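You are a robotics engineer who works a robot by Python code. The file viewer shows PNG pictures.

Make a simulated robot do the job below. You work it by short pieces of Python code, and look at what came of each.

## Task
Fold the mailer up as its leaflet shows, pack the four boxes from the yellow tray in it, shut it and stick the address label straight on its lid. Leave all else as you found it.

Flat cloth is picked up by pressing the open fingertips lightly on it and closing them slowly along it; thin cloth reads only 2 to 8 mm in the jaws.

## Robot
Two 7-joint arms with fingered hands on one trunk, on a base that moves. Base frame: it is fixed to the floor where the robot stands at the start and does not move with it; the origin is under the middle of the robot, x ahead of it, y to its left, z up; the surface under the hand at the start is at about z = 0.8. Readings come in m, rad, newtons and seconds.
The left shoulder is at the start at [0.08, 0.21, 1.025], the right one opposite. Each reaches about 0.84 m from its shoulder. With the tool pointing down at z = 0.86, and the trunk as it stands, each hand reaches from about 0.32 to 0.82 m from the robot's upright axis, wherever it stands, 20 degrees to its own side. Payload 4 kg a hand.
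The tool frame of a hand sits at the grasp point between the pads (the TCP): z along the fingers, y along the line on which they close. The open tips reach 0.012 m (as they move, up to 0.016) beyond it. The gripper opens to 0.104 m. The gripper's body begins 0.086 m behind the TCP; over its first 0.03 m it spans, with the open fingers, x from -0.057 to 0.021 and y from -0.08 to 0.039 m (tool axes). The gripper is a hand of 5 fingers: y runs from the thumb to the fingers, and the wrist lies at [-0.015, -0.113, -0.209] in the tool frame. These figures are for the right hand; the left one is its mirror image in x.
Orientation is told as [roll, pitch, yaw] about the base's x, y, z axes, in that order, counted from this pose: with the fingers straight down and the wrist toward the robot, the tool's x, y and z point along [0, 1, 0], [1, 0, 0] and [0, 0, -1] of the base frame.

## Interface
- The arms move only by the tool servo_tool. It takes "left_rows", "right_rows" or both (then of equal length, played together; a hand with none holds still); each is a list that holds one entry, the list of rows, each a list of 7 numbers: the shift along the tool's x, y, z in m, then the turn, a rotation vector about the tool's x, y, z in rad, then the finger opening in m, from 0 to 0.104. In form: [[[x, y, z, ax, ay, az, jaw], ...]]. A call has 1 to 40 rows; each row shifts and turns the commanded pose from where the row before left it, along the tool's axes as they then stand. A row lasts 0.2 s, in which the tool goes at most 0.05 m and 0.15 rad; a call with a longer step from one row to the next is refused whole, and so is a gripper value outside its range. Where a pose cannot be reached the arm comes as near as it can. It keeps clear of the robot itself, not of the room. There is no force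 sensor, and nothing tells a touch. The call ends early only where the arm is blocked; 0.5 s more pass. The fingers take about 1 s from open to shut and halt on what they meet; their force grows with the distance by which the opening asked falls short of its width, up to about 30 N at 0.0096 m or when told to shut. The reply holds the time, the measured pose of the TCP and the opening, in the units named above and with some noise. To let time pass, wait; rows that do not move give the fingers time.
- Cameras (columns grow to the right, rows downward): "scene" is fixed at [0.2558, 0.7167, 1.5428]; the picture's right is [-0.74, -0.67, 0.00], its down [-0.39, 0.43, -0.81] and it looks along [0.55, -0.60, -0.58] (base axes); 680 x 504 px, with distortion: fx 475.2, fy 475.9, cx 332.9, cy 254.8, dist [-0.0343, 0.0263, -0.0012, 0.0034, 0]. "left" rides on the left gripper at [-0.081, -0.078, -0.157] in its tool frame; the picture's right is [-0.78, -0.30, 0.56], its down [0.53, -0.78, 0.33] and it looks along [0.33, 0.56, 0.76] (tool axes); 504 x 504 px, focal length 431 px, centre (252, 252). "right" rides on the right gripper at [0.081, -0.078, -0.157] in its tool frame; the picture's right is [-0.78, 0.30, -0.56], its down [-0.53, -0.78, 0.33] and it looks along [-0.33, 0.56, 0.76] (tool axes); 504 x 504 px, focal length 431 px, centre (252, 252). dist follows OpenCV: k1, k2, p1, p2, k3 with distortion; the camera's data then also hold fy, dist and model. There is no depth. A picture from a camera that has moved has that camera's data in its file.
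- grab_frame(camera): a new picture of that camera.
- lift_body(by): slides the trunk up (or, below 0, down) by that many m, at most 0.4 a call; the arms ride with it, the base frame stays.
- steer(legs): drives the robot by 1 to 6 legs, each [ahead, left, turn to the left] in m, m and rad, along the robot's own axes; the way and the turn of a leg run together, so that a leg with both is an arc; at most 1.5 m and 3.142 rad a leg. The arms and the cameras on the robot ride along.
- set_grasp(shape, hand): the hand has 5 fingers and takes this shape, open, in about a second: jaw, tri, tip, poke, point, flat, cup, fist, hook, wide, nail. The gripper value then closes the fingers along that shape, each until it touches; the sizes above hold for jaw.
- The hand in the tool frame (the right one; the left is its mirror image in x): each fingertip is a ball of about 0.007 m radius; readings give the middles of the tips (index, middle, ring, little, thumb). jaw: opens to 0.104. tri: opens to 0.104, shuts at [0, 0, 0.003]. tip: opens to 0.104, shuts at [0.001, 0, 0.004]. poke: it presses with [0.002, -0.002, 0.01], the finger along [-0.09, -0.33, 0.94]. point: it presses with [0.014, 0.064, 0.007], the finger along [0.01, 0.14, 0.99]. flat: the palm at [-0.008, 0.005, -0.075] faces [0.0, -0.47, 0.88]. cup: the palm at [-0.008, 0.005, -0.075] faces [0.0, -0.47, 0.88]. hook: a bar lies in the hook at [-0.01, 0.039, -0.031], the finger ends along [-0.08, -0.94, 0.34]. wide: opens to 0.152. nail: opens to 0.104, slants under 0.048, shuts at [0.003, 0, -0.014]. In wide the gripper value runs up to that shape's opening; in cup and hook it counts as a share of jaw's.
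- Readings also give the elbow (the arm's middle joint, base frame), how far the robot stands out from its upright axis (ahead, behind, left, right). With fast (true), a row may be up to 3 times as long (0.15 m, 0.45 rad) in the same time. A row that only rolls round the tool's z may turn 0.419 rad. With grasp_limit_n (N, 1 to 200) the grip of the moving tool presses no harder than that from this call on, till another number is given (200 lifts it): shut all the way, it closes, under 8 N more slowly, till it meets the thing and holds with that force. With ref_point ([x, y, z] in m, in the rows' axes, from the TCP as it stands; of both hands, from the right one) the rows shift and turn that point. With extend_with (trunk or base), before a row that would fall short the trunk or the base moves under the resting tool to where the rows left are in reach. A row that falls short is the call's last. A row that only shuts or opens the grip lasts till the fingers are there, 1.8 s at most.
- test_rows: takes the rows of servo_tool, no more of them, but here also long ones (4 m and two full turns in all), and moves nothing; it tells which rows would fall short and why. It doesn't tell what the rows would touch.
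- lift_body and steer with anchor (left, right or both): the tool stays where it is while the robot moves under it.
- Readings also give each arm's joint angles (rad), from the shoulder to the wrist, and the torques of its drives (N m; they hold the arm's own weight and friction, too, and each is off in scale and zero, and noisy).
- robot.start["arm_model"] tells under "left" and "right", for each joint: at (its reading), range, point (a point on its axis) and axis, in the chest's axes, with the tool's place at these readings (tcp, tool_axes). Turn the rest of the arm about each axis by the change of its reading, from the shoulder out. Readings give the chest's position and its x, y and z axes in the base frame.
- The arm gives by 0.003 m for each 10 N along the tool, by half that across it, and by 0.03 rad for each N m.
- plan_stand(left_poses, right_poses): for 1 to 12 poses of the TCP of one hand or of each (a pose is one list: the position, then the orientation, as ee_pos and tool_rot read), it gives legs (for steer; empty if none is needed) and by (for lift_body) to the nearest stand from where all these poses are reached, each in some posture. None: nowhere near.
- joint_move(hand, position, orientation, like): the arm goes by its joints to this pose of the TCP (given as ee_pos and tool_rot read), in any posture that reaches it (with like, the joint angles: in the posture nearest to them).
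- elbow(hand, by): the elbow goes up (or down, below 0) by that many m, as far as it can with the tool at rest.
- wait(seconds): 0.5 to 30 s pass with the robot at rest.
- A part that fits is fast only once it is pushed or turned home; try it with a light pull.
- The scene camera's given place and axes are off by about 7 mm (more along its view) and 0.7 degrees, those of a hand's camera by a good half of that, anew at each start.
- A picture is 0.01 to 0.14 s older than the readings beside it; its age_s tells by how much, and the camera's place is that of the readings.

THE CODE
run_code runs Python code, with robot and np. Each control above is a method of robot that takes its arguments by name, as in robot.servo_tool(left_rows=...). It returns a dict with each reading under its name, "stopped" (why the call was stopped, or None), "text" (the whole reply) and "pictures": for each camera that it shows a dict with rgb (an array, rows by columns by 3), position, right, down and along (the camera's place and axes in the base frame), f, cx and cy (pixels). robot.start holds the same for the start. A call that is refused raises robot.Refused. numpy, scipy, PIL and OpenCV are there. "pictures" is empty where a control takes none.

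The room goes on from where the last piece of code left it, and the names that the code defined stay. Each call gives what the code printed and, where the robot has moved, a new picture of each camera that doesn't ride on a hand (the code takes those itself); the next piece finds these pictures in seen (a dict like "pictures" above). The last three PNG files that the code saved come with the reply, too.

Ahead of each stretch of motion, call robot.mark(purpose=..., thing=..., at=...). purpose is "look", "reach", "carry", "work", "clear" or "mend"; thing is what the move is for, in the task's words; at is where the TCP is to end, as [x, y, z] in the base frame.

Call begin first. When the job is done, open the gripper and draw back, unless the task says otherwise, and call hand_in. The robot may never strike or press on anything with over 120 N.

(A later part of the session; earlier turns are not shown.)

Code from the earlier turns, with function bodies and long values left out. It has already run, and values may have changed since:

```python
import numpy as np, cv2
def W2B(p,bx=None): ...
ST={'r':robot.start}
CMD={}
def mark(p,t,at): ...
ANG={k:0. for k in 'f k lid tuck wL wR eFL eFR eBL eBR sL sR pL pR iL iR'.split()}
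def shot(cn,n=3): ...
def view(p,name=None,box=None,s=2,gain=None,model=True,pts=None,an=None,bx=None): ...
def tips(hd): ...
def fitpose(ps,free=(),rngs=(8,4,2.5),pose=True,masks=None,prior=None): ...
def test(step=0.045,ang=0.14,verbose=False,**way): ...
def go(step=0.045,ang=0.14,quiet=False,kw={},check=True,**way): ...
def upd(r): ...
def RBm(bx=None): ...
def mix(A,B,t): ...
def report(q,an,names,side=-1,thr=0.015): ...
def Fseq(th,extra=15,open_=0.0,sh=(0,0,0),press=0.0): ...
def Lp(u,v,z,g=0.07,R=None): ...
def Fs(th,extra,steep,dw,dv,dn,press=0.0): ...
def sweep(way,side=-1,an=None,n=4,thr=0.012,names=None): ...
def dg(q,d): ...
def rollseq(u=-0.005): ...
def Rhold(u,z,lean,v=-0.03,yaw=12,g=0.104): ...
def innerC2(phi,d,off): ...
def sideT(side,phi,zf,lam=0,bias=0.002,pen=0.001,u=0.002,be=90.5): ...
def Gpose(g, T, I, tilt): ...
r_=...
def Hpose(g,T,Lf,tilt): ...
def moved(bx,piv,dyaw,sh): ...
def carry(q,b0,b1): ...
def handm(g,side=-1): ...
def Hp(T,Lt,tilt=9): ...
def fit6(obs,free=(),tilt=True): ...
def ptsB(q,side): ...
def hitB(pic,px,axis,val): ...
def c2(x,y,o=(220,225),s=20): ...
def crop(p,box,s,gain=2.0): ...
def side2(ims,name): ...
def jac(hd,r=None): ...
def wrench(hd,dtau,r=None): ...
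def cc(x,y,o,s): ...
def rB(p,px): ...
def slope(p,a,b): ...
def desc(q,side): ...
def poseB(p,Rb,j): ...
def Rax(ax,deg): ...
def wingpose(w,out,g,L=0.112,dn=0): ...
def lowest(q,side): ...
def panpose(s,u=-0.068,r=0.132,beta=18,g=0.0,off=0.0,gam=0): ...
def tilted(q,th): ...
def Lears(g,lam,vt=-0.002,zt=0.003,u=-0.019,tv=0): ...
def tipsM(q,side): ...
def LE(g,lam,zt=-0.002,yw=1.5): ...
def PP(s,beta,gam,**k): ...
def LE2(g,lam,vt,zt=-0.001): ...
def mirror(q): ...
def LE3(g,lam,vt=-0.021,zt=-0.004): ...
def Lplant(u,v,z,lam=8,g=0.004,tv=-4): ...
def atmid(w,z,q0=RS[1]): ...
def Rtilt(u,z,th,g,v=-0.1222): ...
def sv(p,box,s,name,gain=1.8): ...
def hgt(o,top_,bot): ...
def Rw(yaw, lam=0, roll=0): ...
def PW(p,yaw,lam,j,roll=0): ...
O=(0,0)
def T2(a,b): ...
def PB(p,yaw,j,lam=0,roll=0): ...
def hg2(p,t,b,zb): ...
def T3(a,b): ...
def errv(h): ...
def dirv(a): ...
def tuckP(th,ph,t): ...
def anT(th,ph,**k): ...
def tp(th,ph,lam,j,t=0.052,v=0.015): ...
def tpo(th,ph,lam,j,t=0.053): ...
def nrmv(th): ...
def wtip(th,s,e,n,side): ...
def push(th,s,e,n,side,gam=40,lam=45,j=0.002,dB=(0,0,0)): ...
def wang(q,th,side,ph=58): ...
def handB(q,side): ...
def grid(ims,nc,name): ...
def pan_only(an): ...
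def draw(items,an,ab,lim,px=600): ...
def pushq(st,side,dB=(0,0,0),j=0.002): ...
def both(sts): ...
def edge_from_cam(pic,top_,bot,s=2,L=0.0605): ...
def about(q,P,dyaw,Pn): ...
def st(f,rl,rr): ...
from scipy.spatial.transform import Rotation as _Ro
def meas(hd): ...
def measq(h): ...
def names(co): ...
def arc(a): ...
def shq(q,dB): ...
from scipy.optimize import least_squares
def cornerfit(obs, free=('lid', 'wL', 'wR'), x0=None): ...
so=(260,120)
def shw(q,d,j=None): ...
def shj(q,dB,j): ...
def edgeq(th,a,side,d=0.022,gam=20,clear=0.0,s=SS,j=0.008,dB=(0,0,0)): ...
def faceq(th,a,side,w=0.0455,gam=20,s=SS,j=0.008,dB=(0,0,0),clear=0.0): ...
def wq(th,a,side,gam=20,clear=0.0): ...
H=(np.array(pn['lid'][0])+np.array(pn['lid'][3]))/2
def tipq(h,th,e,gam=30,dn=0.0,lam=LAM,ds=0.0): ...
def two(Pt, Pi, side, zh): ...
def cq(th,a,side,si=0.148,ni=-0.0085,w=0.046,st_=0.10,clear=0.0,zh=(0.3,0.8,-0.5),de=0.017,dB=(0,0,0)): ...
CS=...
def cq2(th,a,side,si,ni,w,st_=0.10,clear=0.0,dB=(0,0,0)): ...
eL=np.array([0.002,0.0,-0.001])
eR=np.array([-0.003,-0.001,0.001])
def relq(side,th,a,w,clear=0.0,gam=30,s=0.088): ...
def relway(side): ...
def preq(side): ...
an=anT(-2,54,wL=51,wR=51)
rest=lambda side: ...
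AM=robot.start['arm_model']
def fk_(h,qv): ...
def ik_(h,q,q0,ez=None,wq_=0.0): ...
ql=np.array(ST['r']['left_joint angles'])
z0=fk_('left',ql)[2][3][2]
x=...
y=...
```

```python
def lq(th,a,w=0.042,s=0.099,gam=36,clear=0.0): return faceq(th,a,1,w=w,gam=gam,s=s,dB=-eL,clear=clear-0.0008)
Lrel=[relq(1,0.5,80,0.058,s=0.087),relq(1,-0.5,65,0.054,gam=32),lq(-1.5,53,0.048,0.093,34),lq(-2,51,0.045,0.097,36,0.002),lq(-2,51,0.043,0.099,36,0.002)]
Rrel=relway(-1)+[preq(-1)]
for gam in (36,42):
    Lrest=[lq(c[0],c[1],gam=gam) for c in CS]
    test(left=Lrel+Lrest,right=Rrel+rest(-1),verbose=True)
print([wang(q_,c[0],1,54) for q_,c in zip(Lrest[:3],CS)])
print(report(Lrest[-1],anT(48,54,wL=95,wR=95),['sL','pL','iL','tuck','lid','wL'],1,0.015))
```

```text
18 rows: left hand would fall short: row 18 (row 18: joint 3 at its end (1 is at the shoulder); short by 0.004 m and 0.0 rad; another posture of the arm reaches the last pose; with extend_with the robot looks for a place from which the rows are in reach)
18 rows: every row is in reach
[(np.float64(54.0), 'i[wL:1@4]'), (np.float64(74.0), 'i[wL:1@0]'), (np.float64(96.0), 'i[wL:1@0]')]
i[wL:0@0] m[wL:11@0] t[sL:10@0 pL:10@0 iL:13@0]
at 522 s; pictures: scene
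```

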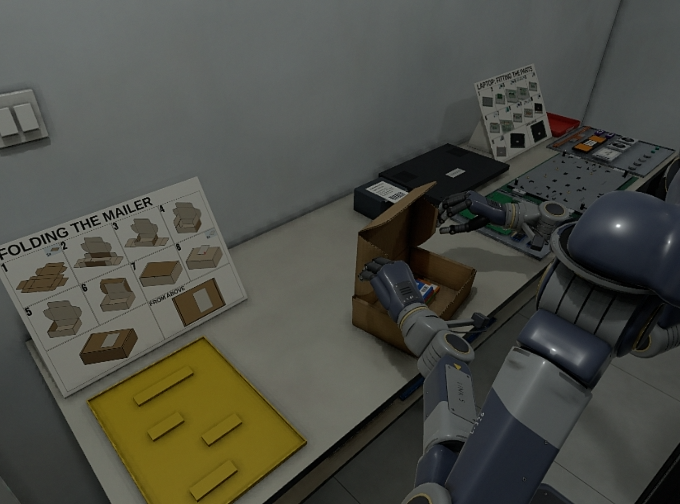

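```python
Lrel=[relq(1,0.5,80,0.058,s=0.087),relq(1,-0.5,65,0.054,gam=33),lq(-1.5,53,0.048,0.093,39),lq(-2,51,0.045,0.097,43,0.003),lq(-2,51,0.043,0.099,44,0.004)]
mark('mend','change the hold on the lid wings after the fingertips slid',Rrel[-1][0])
go(left=Lrel,right=Rrel,step=[0.014,0.014,0.014,0.016,0.02])
S=shot('scene',3); Rr=shot('right',3); Ll=shot('left',3)
ANG.update(anT(-1,54,wL=51,wR=51))
fitpose([S,Ll,Rr],free=('lid','wL','wR'),rngs=(8,4,2.5))
view(S,'s.png',box=(260,120,560,380),s=4,gain=1.6); view(Ll,'l.png',s=2,gain=1.6); view(Rr,'r.png',s=2,gain=1.6)
thn=ANG['lid']-(90-ANG['k']); print(thn,np.round(ST['r']['right_fingertips'],4).tolist())
for h,i in (('left',0),('right',0),('right',4)):
    t_=W2B(tips(h)[i])-H; print(h,i,np.round([t_@dirv(thn),t_@nrmv(thn),abs(t_[1])-0.1145],4))
```

```text
left B [0.0606 0.1621 0.1689] err mm [ 3.   0.9 -0.7] rot [ 0.2  0.2 -0. ] gap 0.0073 q [ 1.39  1.29 -2.25  1.89 -1.82 -0.58  2.88]
right B [ 0.0949 -0.1564  0.1983] err mm [-4.6 -2.1  0.5] rot [-0.1  0.2 -0.3] gap 0.062 q [ 0.76  0.73 -0.74  1.24  1.77 -1.12 -0.57]
t 524.8 stopped None base [0.1989, 0.0217, -0.102] chest [0.2029, 0.0272, 1.2041]
fit [204, 131, 104] {'c': array([ 0.6634, -0.0275,  0.8022]), 'yaw': np.float64(5.063078008764738)} {'lid': -2.2, 'wL': 52.6, 'wR': 48.1} rms 0.99
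-4.741272377302588 [[0.0061, 0.0376, 0.0041], [-0.0111, 0.038, 0.0035], [-0.0266, 0.039, 0.0013], [-0.043, 0.041, -0.0125], [-0.0003, -0.0389, 0.0026]]
left 0 [0.0978 0.029  0.0377]
right 0 [ 0.1466 -0.027   0.0278]
right 4 [0.0983 0.0299 0.046 ]
at 525 s; pictures: scene, s.png, l.png, r.png
```

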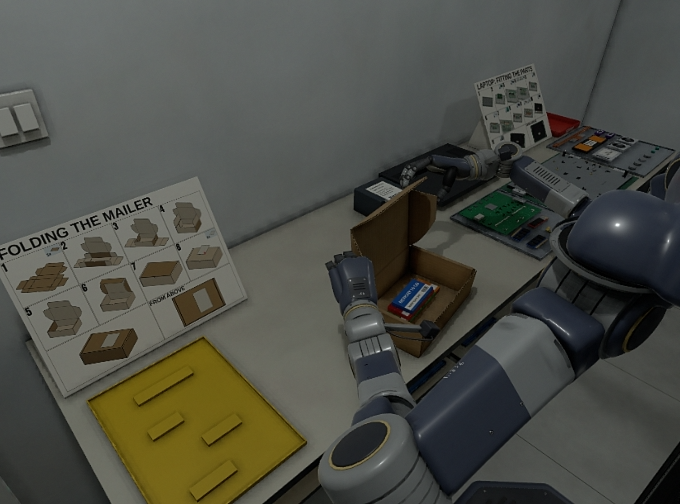

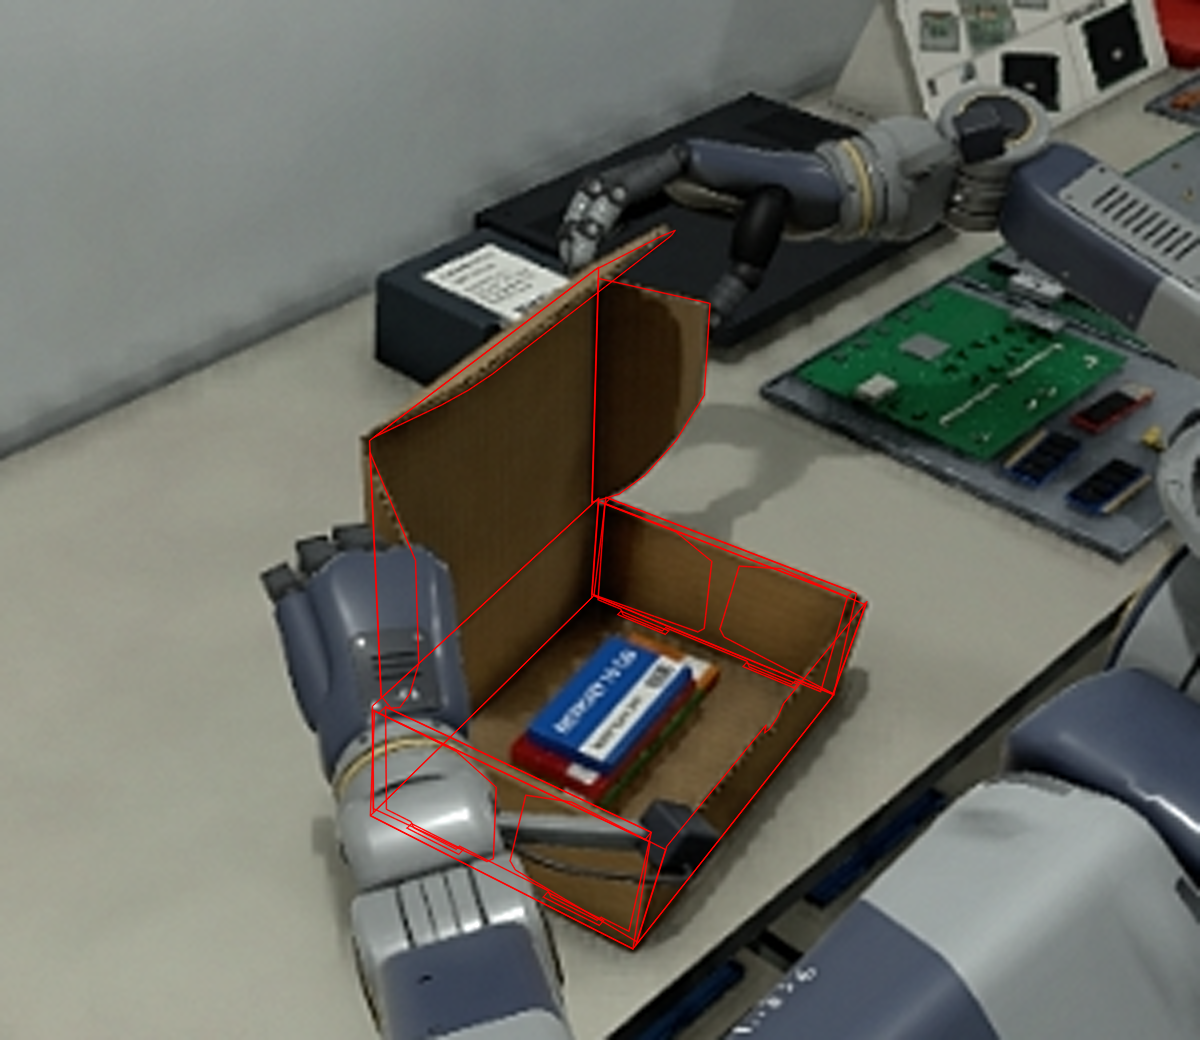

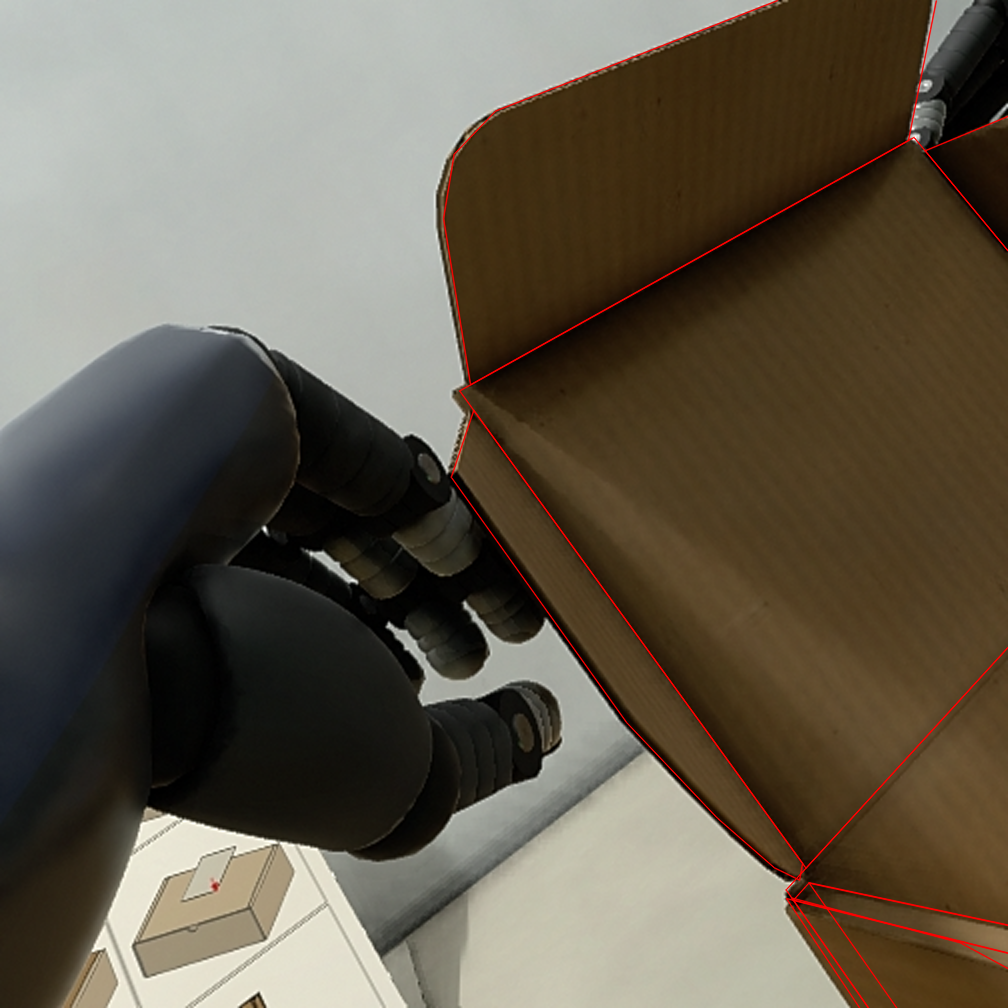

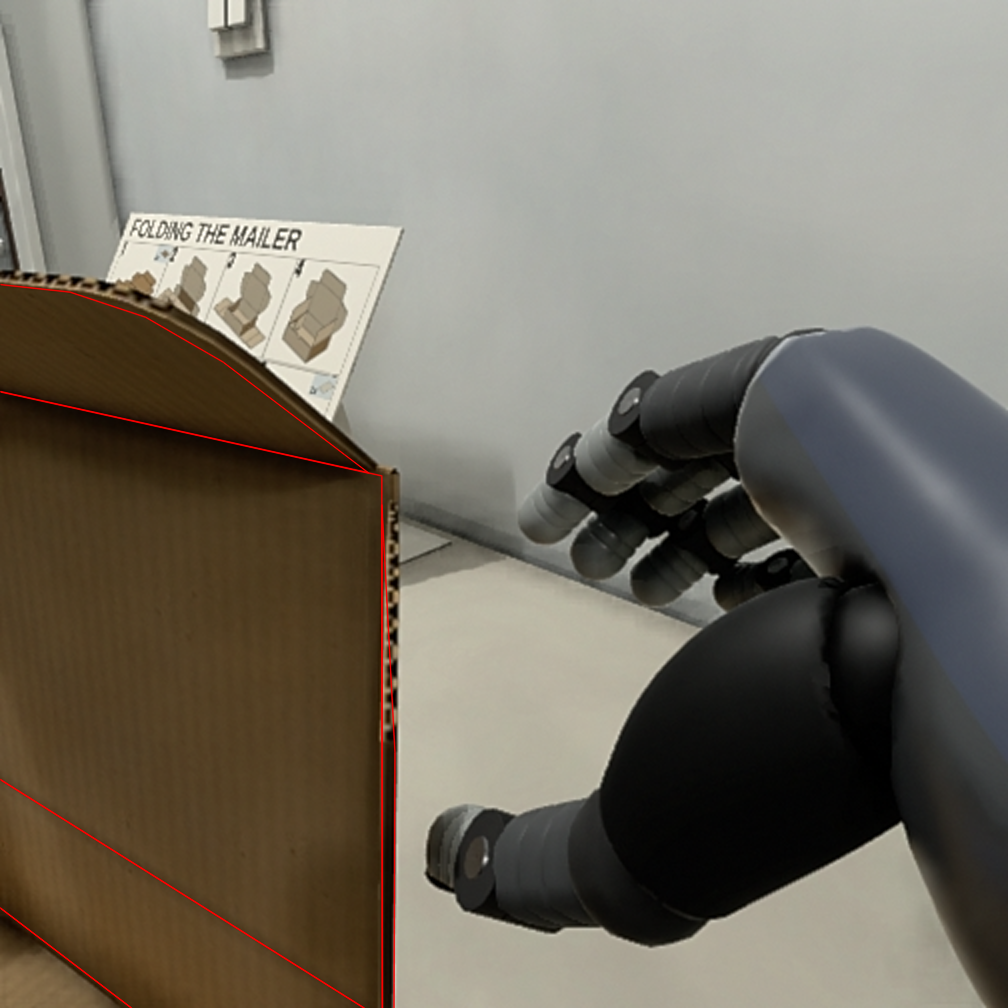

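```python
eL=np.array([0.003,0.0005,-0.001]); eR=np.array([-0.0045,-0.0015,0.0005])
def rq(th,a,si,ni,w=0.043,st_=0.10): return cq2(th,a,-1,si,ni,w,st_,dB=-eR)
Lw=[lq(-5,52,0.044,0.099,43),lq(-4,66,0.043,0.099,41),lq(-3,80,0.0425,0.099,40),lq(-3,96,0.042,0.099,40),lq(-2,96,0.042,0.099,40)]
Rw2=[rq(-5,51,0.146,-0.034,0.046),rq(-4,66,0.146,-0.028,0.044),rq(-3,80,0.146,-0.022),rq(-3,96,0.145,-0.017),rq(-2,96,0.144,-0.0085)]
test(left=Lw,right=Rw2,verbose=True)
mark('work','shut the lid: wings inside the side walls',rq(48,96,0.112,-0.0085)[0])
go(left=Lw,right=Rw2,step=0.008)
S=shot('scene',3); Rr=shot('right',3); Ll=shot('left',3)
an=anT(-2,54,wL=96,wR=96)
view(S,'s.png',box=(260,120,560,380),s=4,gain=1.6,an=an); view(Ll,'l.png',s=2,gain=1.6,an=an); view(Rr,'r.png',s=2,gain=1.6,an=an)
def lidco(th):
    for h,i in (('left',0),('right',0),('right',4)):
        t_=W2B(tips(h)[i])-H; print(h,i,np.round([t_@dirv(th),t_@nrmv(th),abs(t_[1])-0.1145],4))
lidco(-2)
```

```text
5 rows: every row is in reach
left B [0.0409 0.1282 0.1691] err mm [ 1.2  0.7 -1.1] rot [ 0.1  0.1 -0. ] gap 0.0073 q [ 1.47  1.05 -2.22  1.99 -1.58 -0.46  2.42]
right B [ 0.0751 -0.1149  0.1981] err mm [-2.5 -2.  -0.1] rot [-0.  -0.  -0.4] gap 0.0416 q [ 0.78  0.62 -0.77  1.4   1.7  -1.09 -0.55]
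t 527.1 stopped None base [0.1989, 0.0217, -0.102] chest [0.2027, 0.027, 1.2046]
left 0 [0.0976 0.0459 0.004 ]
right 0 [ 0.1396 -0.0058 -0.0111]
right 4 [0.1101 0.0269 0.0037]
at 528 s; pictures: scene, s.png, l.png, r.png
```

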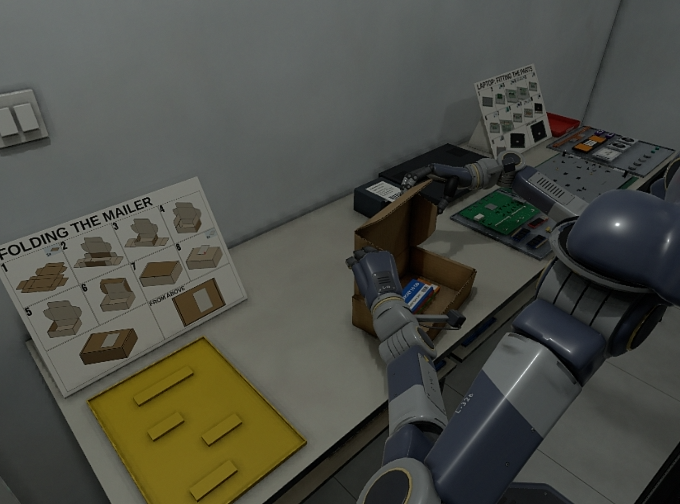

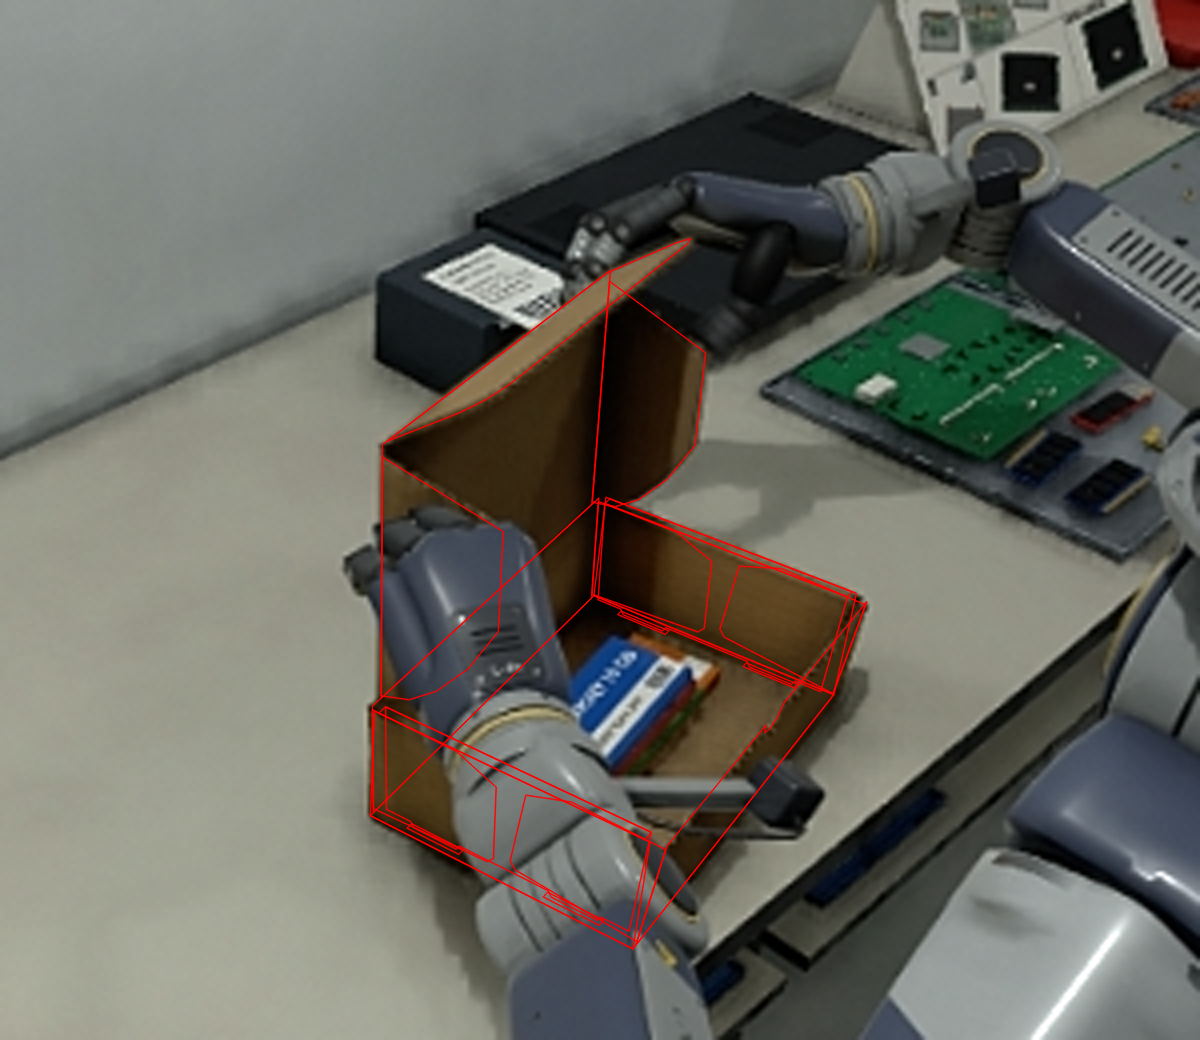

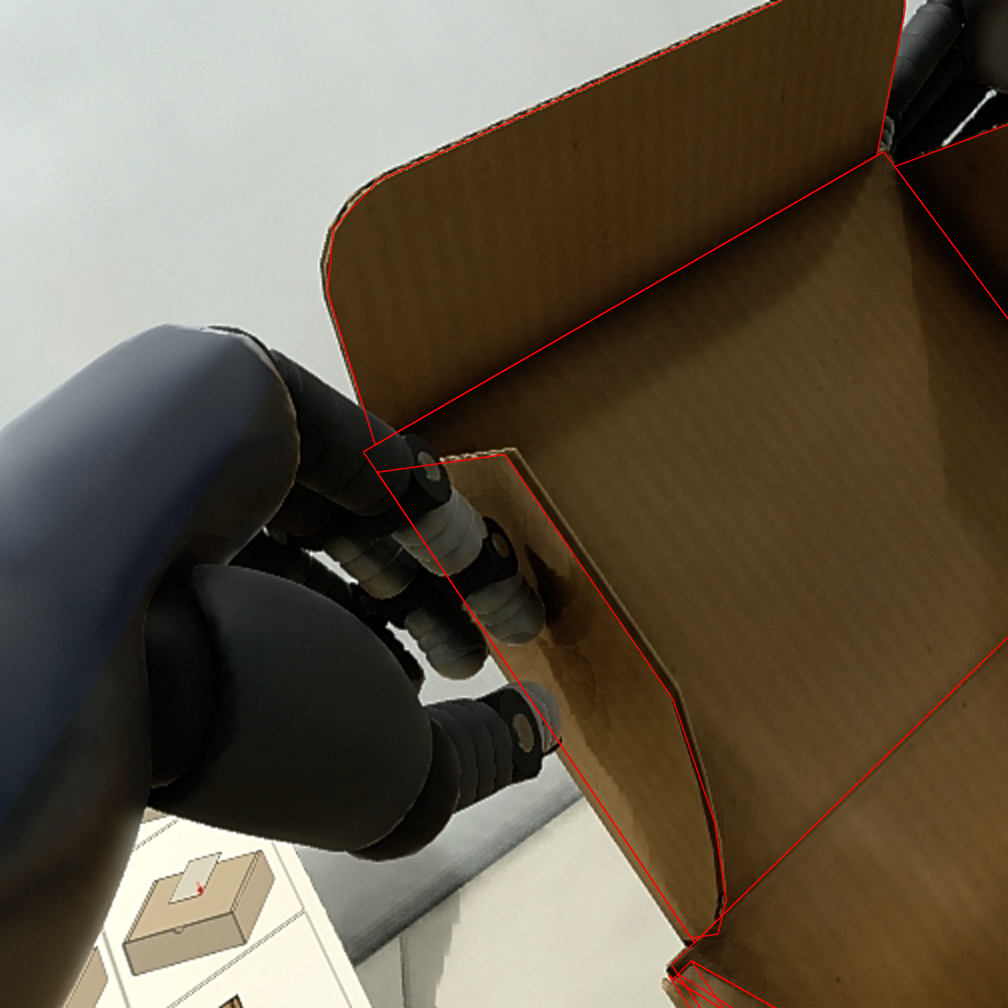

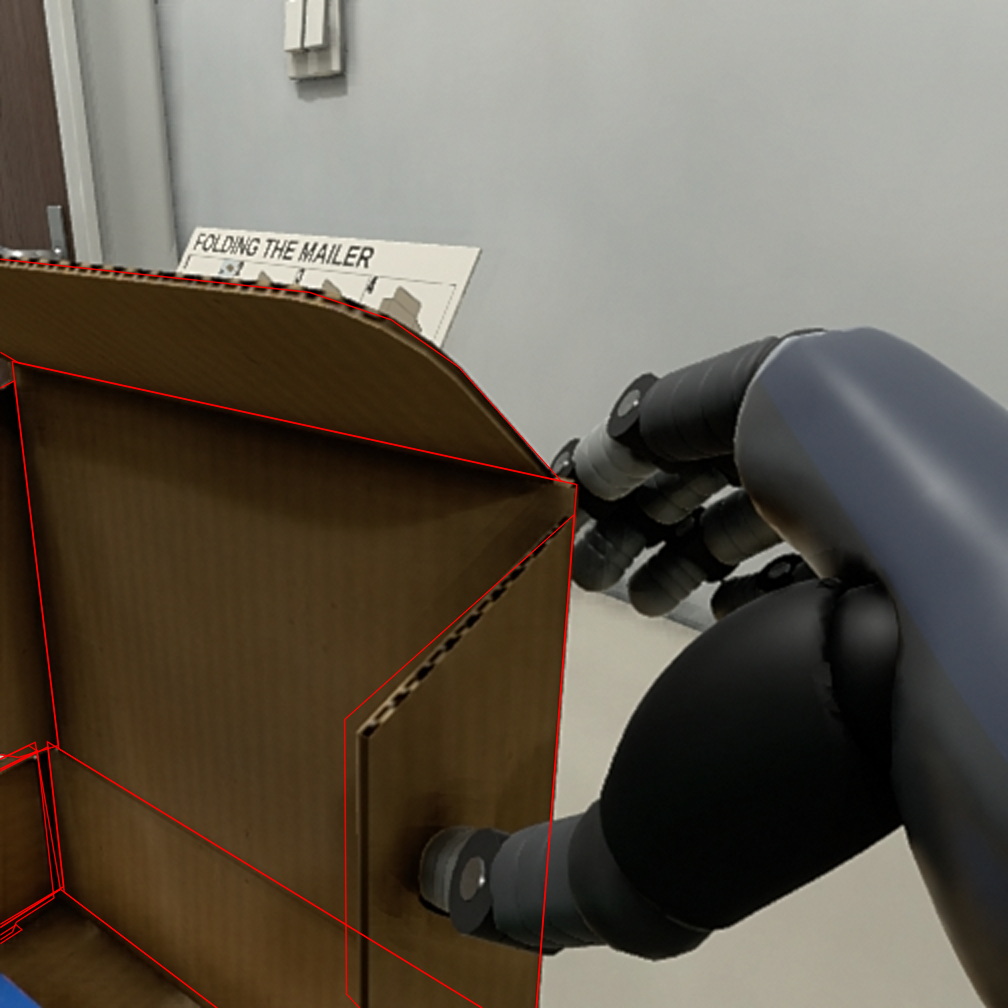

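```python
r_=robot.grab_frame(camera='right'); print(r_.get('clock'),r_.get('right_finger_gap'),np.round(r_.get('right_fingertips'),4).tolist(),CMD['right'][2],r_['pictures']['right'].get('age_s'))
print(ST['r']['clock'],np.round(ST['r']['right_fingertips'],4).tolist())
Rr=shot('right',3); Ll=shot('left',3); S=shot('scene',3)
view(Rr,'r.png',s=2,gain=1.6,an=an,pts=tips('right'))
lidco(-2)
```

```text
Traceback (most recent call last):
  File "code278", line 1, in <module>
    r_=robot.grab_frame(camera='right'); print(r_.get('clock'),r_.get('right_finger_gap'),np.round(r_.get('right_fingertips'),4).tolist(),CMD['right'][2],r_['pictures']['right'].get('age_s'))
                                                                                          ~~~~~~~~^^^^^^^^^^^^^^^^^^^^^^^^^^^^^^
TypeError: unsupported operand type(s) for *: 'NoneType' and 'float'
at 528 s; pictures: none, as the robot has not moved
```

```python
print(list(r_.keys()),np.round(ST['r']['right_fingertips'],4).tolist(),CMD['right'][2])
upd(robot.wait(seconds=0.5))
print(ST['r']['clock'],ST['r']['right_finger_gap'],np.round(ST['r']['right_fingertips'],4).tolist())
Rr=shot('right',3); Ll=shot('left',3); S=shot('scene',3)
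view(Rr,'r.png',s=2,gain=1.6,an=an,pts=tips('right'))
lidco(-2)
```

```text
['stopped', 'text', 'taken', 'pictures'] [[0.0053, 0.0283, 0.0038], [-0.0115, 0.0308, 0.0029], [-0.0267, 0.0359, 0.0013], [-0.0431, 0.0371, -0.0123], [-0.0015, -0.0176, 0.0012]] 0.05562465804820778
528.1 0.0553 [[0.0055, 0.033, 0.0042], [-0.0109, 0.0317, 0.0044], [-0.0267, 0.0359, 0.0013], [-0.0431, 0.0371, -0.0123], [-0.0003, -0.0368, 0.0026]]
left 0 [0.1004 0.0431 0.0015]
right 0 [ 0.1421 -0.0095 -0.0124]
right 4 [0.0986 0.0424 0.0058]
at 529 s; pictures: scene, r.png
```

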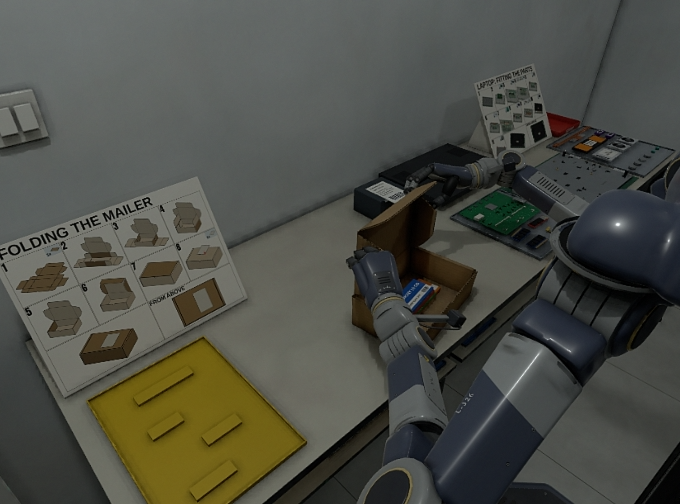

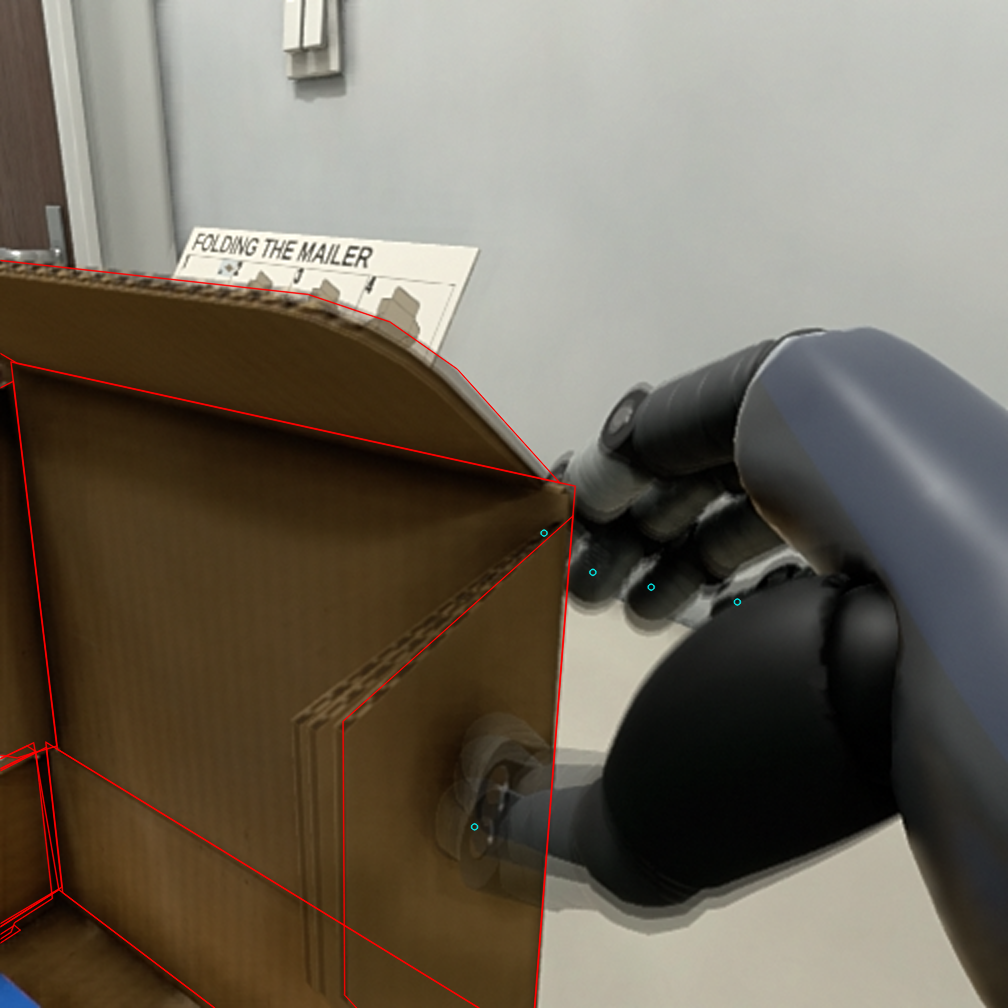

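```python
GJ=0.061
def rq2(th,a,w,st_=0.098,ni=-0.0085,zh=(0.3,0.8,-0.5)):
    a_=np.radians(a); n_=w*np.sin(a_)-0.0095*np.cos(a_)
    Ld=np.sqrt((GJ+0.015)**2+0.006**2+0.002**2); ds=np.sqrt(Ld**2-0.019**2-(n_-ni)**2)
    q_=cq(th,a,-1,st_+ds,ni,w,st_,clear=0.002,de=0.019,dB=-eR,zh=zh); return (q_[0],q_[1],GJ)
eR=np.array([-0.003,-0.002,0.0]); eL=np.array([0.002,0.0005,-0.001])
PH=[(0,0.045,0.096),(9,0.046,0.096),(18,0.048,0.097),(28,0.050,0.098),(38,0.052,0.10),(47,0.053,0.102)]
for th_,w_,s_ in PH:
    q_=rq2(th_,97,w_,s_); print(th_,(RBm().T@q_[1][:,2]).round(2),(RBm().T@q_[1][:,1]).round(2),report(q_,anT(th_,54,wR=97),['wR','lid','tuck','pR','sR'],-1,0.012),lowest(q_,-1))
Rp=[rq2(t,97,w_,s_) for t,w_,s_ in PH]; Lp=[lq(t,96,0.043,0.10,41) for t,w_,s_ in PH]
test(left=Lp,right=Rp,verbose=True)
go(left=Lp[:3],right=Rp[:3],step=0.009)
print(np.round(ST['r']['right_fingertips'],4).tolist())
S=shot('scene',2); Rr=shot('right',2); Ll=shot('left',2)
an=anT(18,54,wL=96,wR=97)
view(S,'s.png',box=(260,120,560,380),s=4,gain=1.6,an=an); view(Ll,'l.png',s=2,gain=1.6,an=an); view(Rr,'r.png',s=2,gain=1.6,an=an)
lidco(18)
```

```text
0 [ 0.26  0.8  -0.55] [0.76 0.18 0.63] i[wR:7@5 lid:4@5 tuck:4@5] t[wR:-3@0] {'i': 215, 'm': 205, 'r': 198, 'l': 198, 't': 164, 'palm': 200, 'wrist': 192, 'cam': 249}
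9 [ 0.31  0.81 -0.49] [0.66 0.18 0.72] i[wR:7@5 lid:4@6 tuck:4@5] t[wR:-3@0] {'i': 213, 'm': 205, 'r': 199, 'l': 199, 't': 156, 'palm': 186, 'wrist': 166, 'cam': 225}
18 [ 0.34  0.83 -0.44] [0.58 0.19 0.8 ] i[wR:7@5 lid:5@6 tuck:5@5] t[wR:-3@0] {'i': 208, 'm': 201, 'r': 196, 'l': 196, 't': 146, 'palm': 170, 'wrist': 141, 'cam': 201}
28 [ 0.36  0.85 -0.38] [0.47 0.19 0.86] i[wR:7@5 lid:5@0 tuck:7@5] t[wR:-3@0] {'i': 199, 'm': 193, 'r': 189, 'l': 189, 't': 132, 'palm': 149, 'wrist': 110, 'cam': 169}
38 [ 0.37  0.87 -0.33] [0.36 0.19 0.91] i[wR:7@5 lid:4@0 tuck:8@5] t[wR:-3@0] {'i': 186, 'm': 181, 'r': 179, 'l': 179, 't': 115, 'palm': 127, 'wrist': 79, 'cam': 134}
47 [ 0.36  0.89 -0.27] [0.24 0.19 0.95] i[wR:8@5 lid:4@0 tuck:9@5] t[wR:-3@0] {'i': 172, 'm': 170, 'r': 168, 'l': 169, 't': 100, 'palm': 107, 'wrist': 50, 'cam': 100}
6 rows: every row is in reach
left B [0.0097 0.1267 0.1515] err mm [ 2.1 -0.7  0.1] rot [-0.   0.1  0. ] gap 0.0074 q [ 1.52  1.06 -2.36  2.01 -1.7  -0.53  2.47]
right B [ 0.0291 -0.1139  0.1862] err mm [-4.  -3.   1.7] rot [-0.1  0.4 -0.4] gap 0.0511 q [ 0.84  0.39 -0.68  1.42  1.89 -1.23 -1.02]
t 530.6 stopped None base [0.1989, 0.0217, -0.102] chest [0.2025, 0.027, 1.2036]
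[[0.006, 0.0362, 0.0042], [-0.0105, 0.0323, 0.0027], [-0.0271, 0.0298, 0.0004], [-0.0431, 0.0318, -0.012], [0.0, -0.0313, 0.0024]]
left 0 [0.1013 0.0445 0.0019]
right 0 [ 0.1447 -0.0072 -0.0138]
right 4 [0.1033 0.0437 0.0032]
at 531 s; pictures: scene, s.png, l.png, r.png
```

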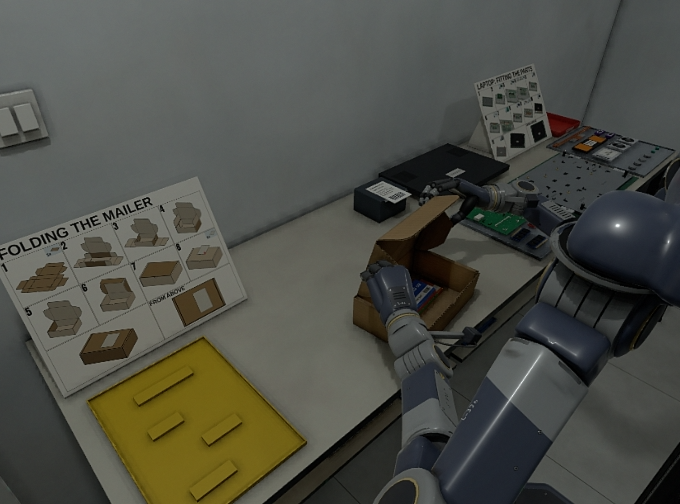

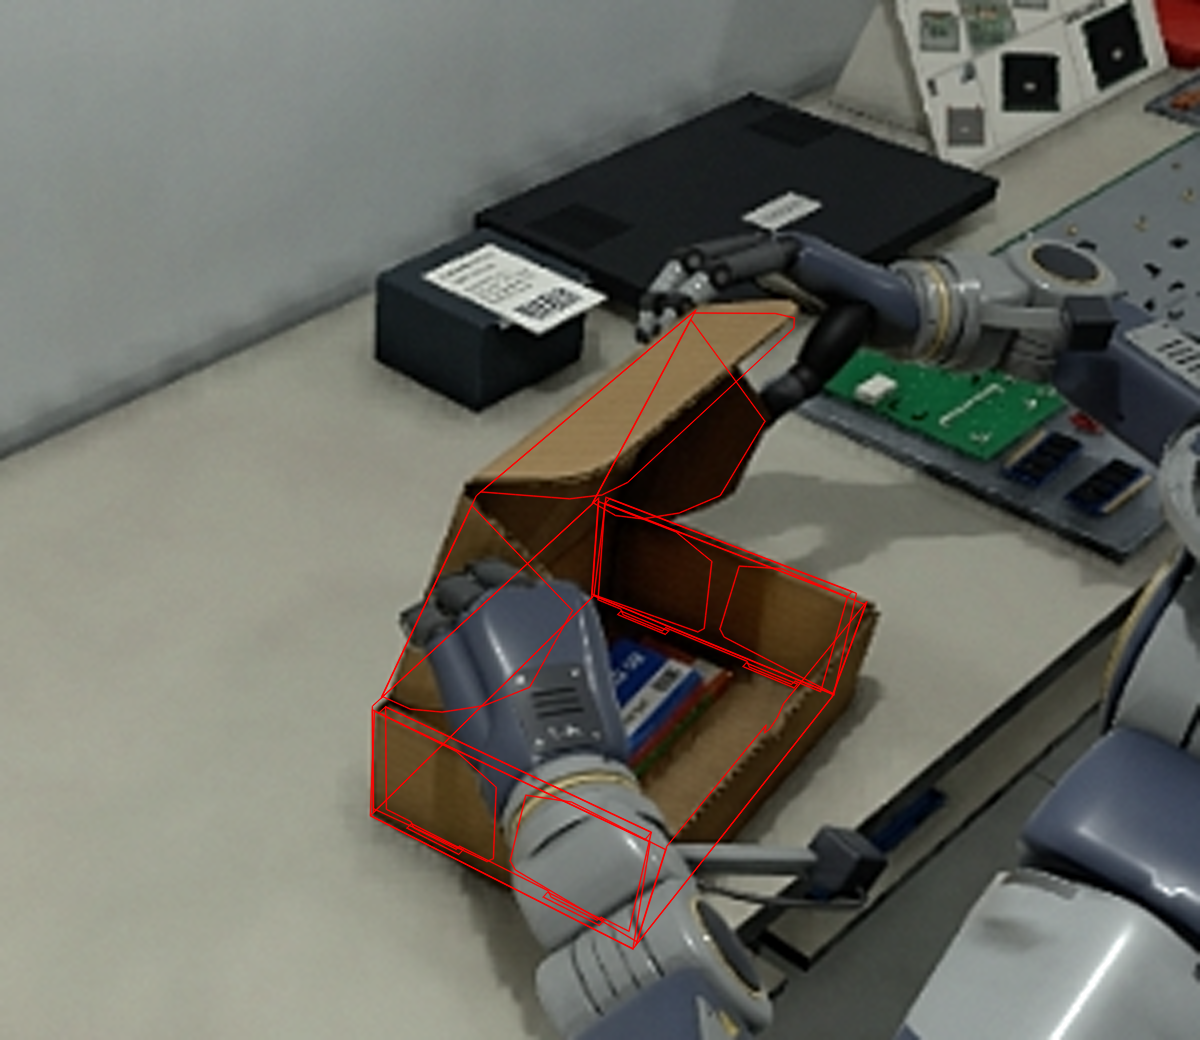

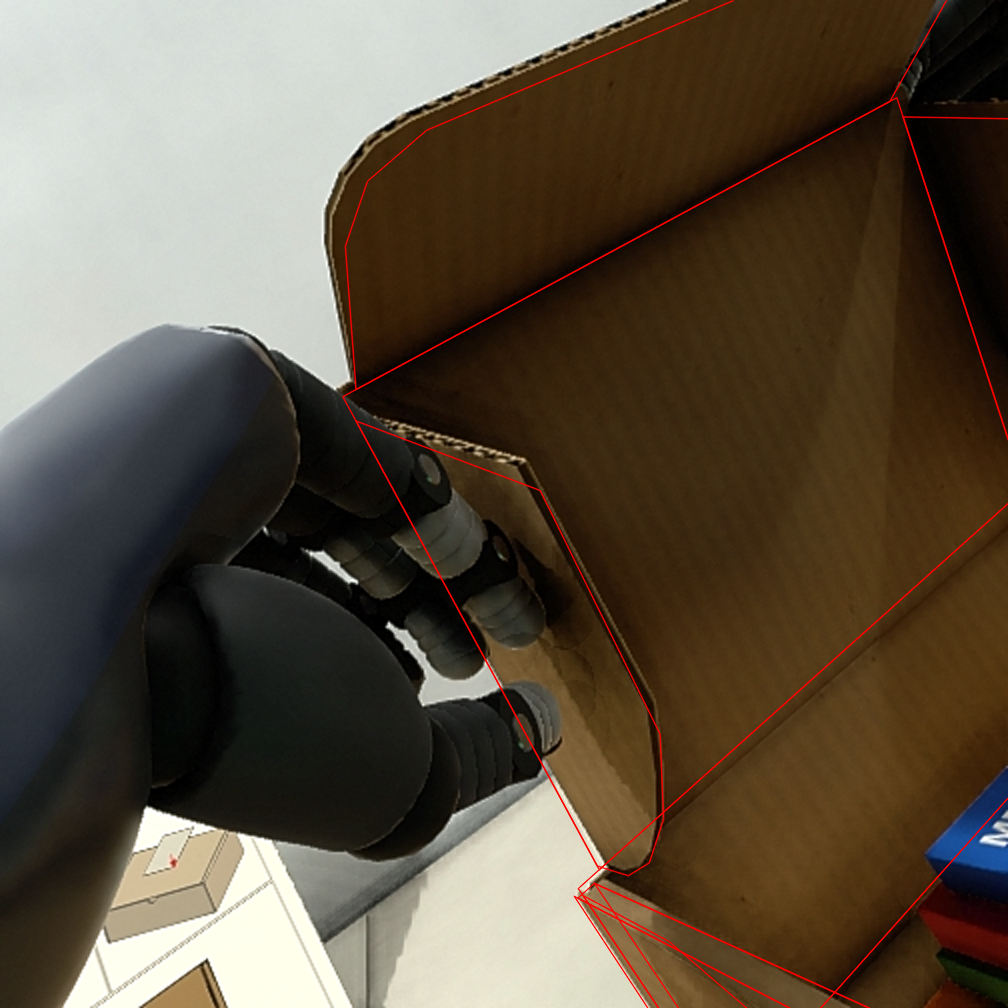

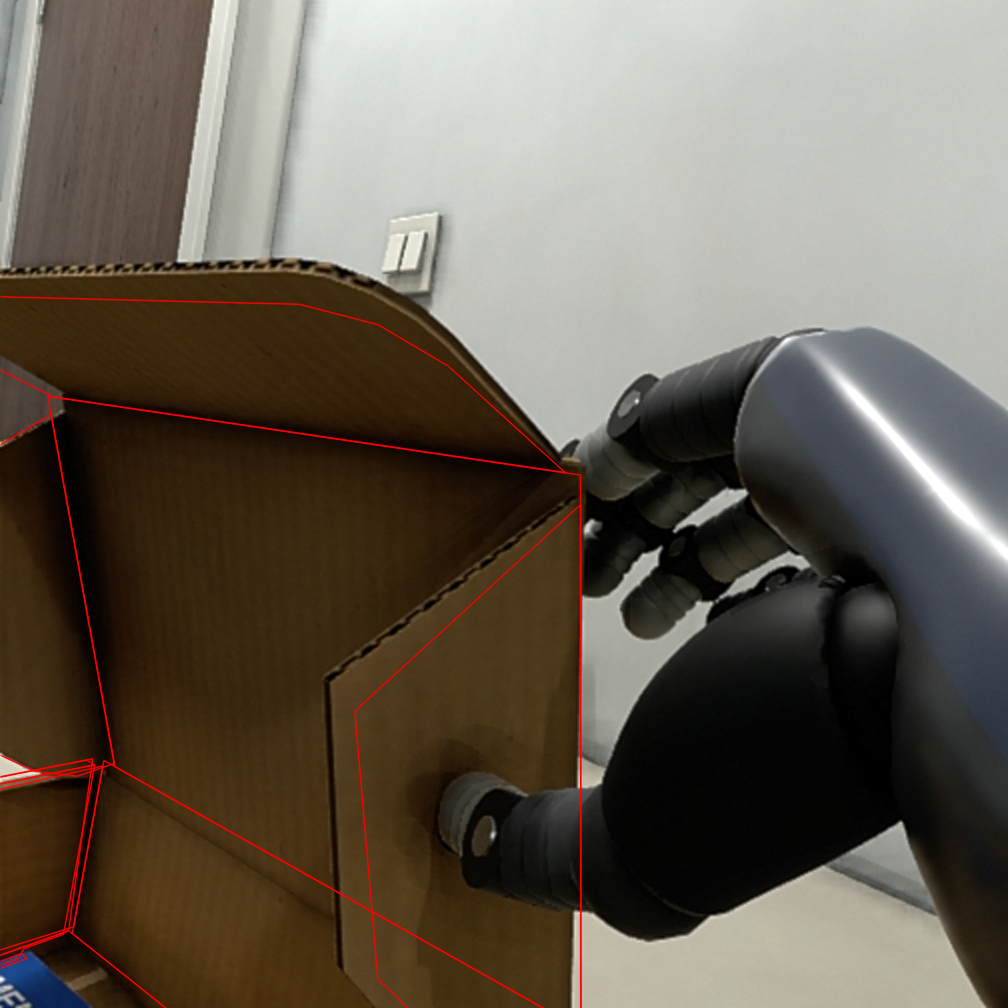

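```python
obs=[(Ll,cc(525,460,O,2),'wL',5),(Ll,cc(345,388,O,2),'lid',2),(Ll,cc(657,705,O,2),'wL',4),(Ll,cc(607,866,O,2),'lid',3),(Ll,cc(897,100,O,2),'lid',1),
(Rr,cc(328,680,O,2),'wR',5),(Rr,cc(580,462,O,2),'lid',1),(Rr,cc(340,967,O,2),'wR',4),(Rr,cc(112,772,O,2),'lid',3),(Rr,cc(62,400,O,2),'lid',2),
(S,cc(466,487,so,4),'lid',2),(S,cc(877,611,so,4),'f',1)]
ANG.update(anT(15,54,wL=97,wR=98))
cornerfit(obs); thn=ANG['lid']-(90-ANG['k']); lidco(thn)
okw=ANG['wL']>92.5 and ANG['wR']>92.5
eL=errv('left'); eR=RBm().T@errv('right'); eL=RBm().T@eL; print(eL,eR)
eL=np.array([0.002,0.0,0.0]); eR=np.array([-0.004,-0.0025,0.001])
PH=[(23,0.049,0.097),(31,0.050,0.098),(39,0.052,0.10),(47,0.053,0.102)]
Rp=[rq2(t,97,w_,s_) for t,w_,s_ in PH]; Lp=[lq(t,97,0.044,0.101,42) for t,w_,s_ in PH]
print(W2B(CMD['right'][0]),W2B(rq2(thn,97,0.048,0.097)[0]),W2B(CMD['left'][0]),W2B(lq(thn,97,0.044,0.101,42)[0]))
test(left=Lp,right=Rp,verbose=True)
assert okw
go(left=Lp,right=Rp,step=0.009)
print(np.round(ST['r']['right_fingertips'],4).tolist())
S=shot('scene',2); Rr=shot('right',2); Ll=shot('left',2)
an=anT(47,54,wL=97,wR=97)
view(S,'s.png',box=(260,120,560,380),s=4,gain=1.6,an=an); view(Ll,'l.png',s=2,gain=1.8,an=an); view(Rr,'r.png',s=2,gain=1.8,an=an)
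lidco(47)
```

```text
[  0.6581  -0.0275   3.5711  17.7809  98.959  100.5099] ('lid', 'wL', 'wR') res mm [ 1.3  1.3 -1.7  1.8  0.5  1.  -0.   0.3 -0.3 -4.   0.5 -0.3  0.5  0.7  1.5 -1.8 -0.  -1.4  0.4 -3.   0.6  0.1  0.6 -0.5]
left 0 [0.0984 0.0471 0.0018]
right 0 [ 0.1428 -0.0079 -0.0148]
right 4 [0.0988 0.0405 0.0031]
[ 0.0021 -0.0006  0.0001] [-0.0039 -0.0031  0.0017]
[ 0.0413 -0.1104  0.1845] [ 0.0394 -0.1105  0.1861] [0.0096 0.1273 0.1514] [0.0106 0.1271 0.1545]
4 rows: every row is in reach
left B [-0.0239  0.1265  0.1034] err mm [ 0.3 -0.6 -1.6] rot [-0.2  0.2  0.2] gap 0.0073 q [ 1.52  1.06 -2.56  1.92 -1.89 -0.71  2.59]
right B [-0.0169 -0.1116  0.1425] err mm [-3.  -1.9  0.3] rot [-0.   0.2 -0.2] gap 0.0551 q [ 0.87  0.3  -0.66  1.2   2.12 -1.56 -1.56]
t 533.3 stopped None base [0.1989, 0.0217, -0.102] chest [0.2025, 0.0274, 1.2041]
[[0.0055, 0.0393, 0.0046], [-0.0117, 0.0325, 0.0038], [-0.027, 0.0286, 0.0008], [-0.0431, 0.0318, -0.012], [0.0005, -0.0362, 0.001]]
left 0 [0.1003 0.0477 0.0021]
right 0 [ 0.1408 -0.0106 -0.0169]
right 4 [0.1031 0.052  0.003 ]
at 533 s; pictures: scene, s.png, l.png, r.png
```

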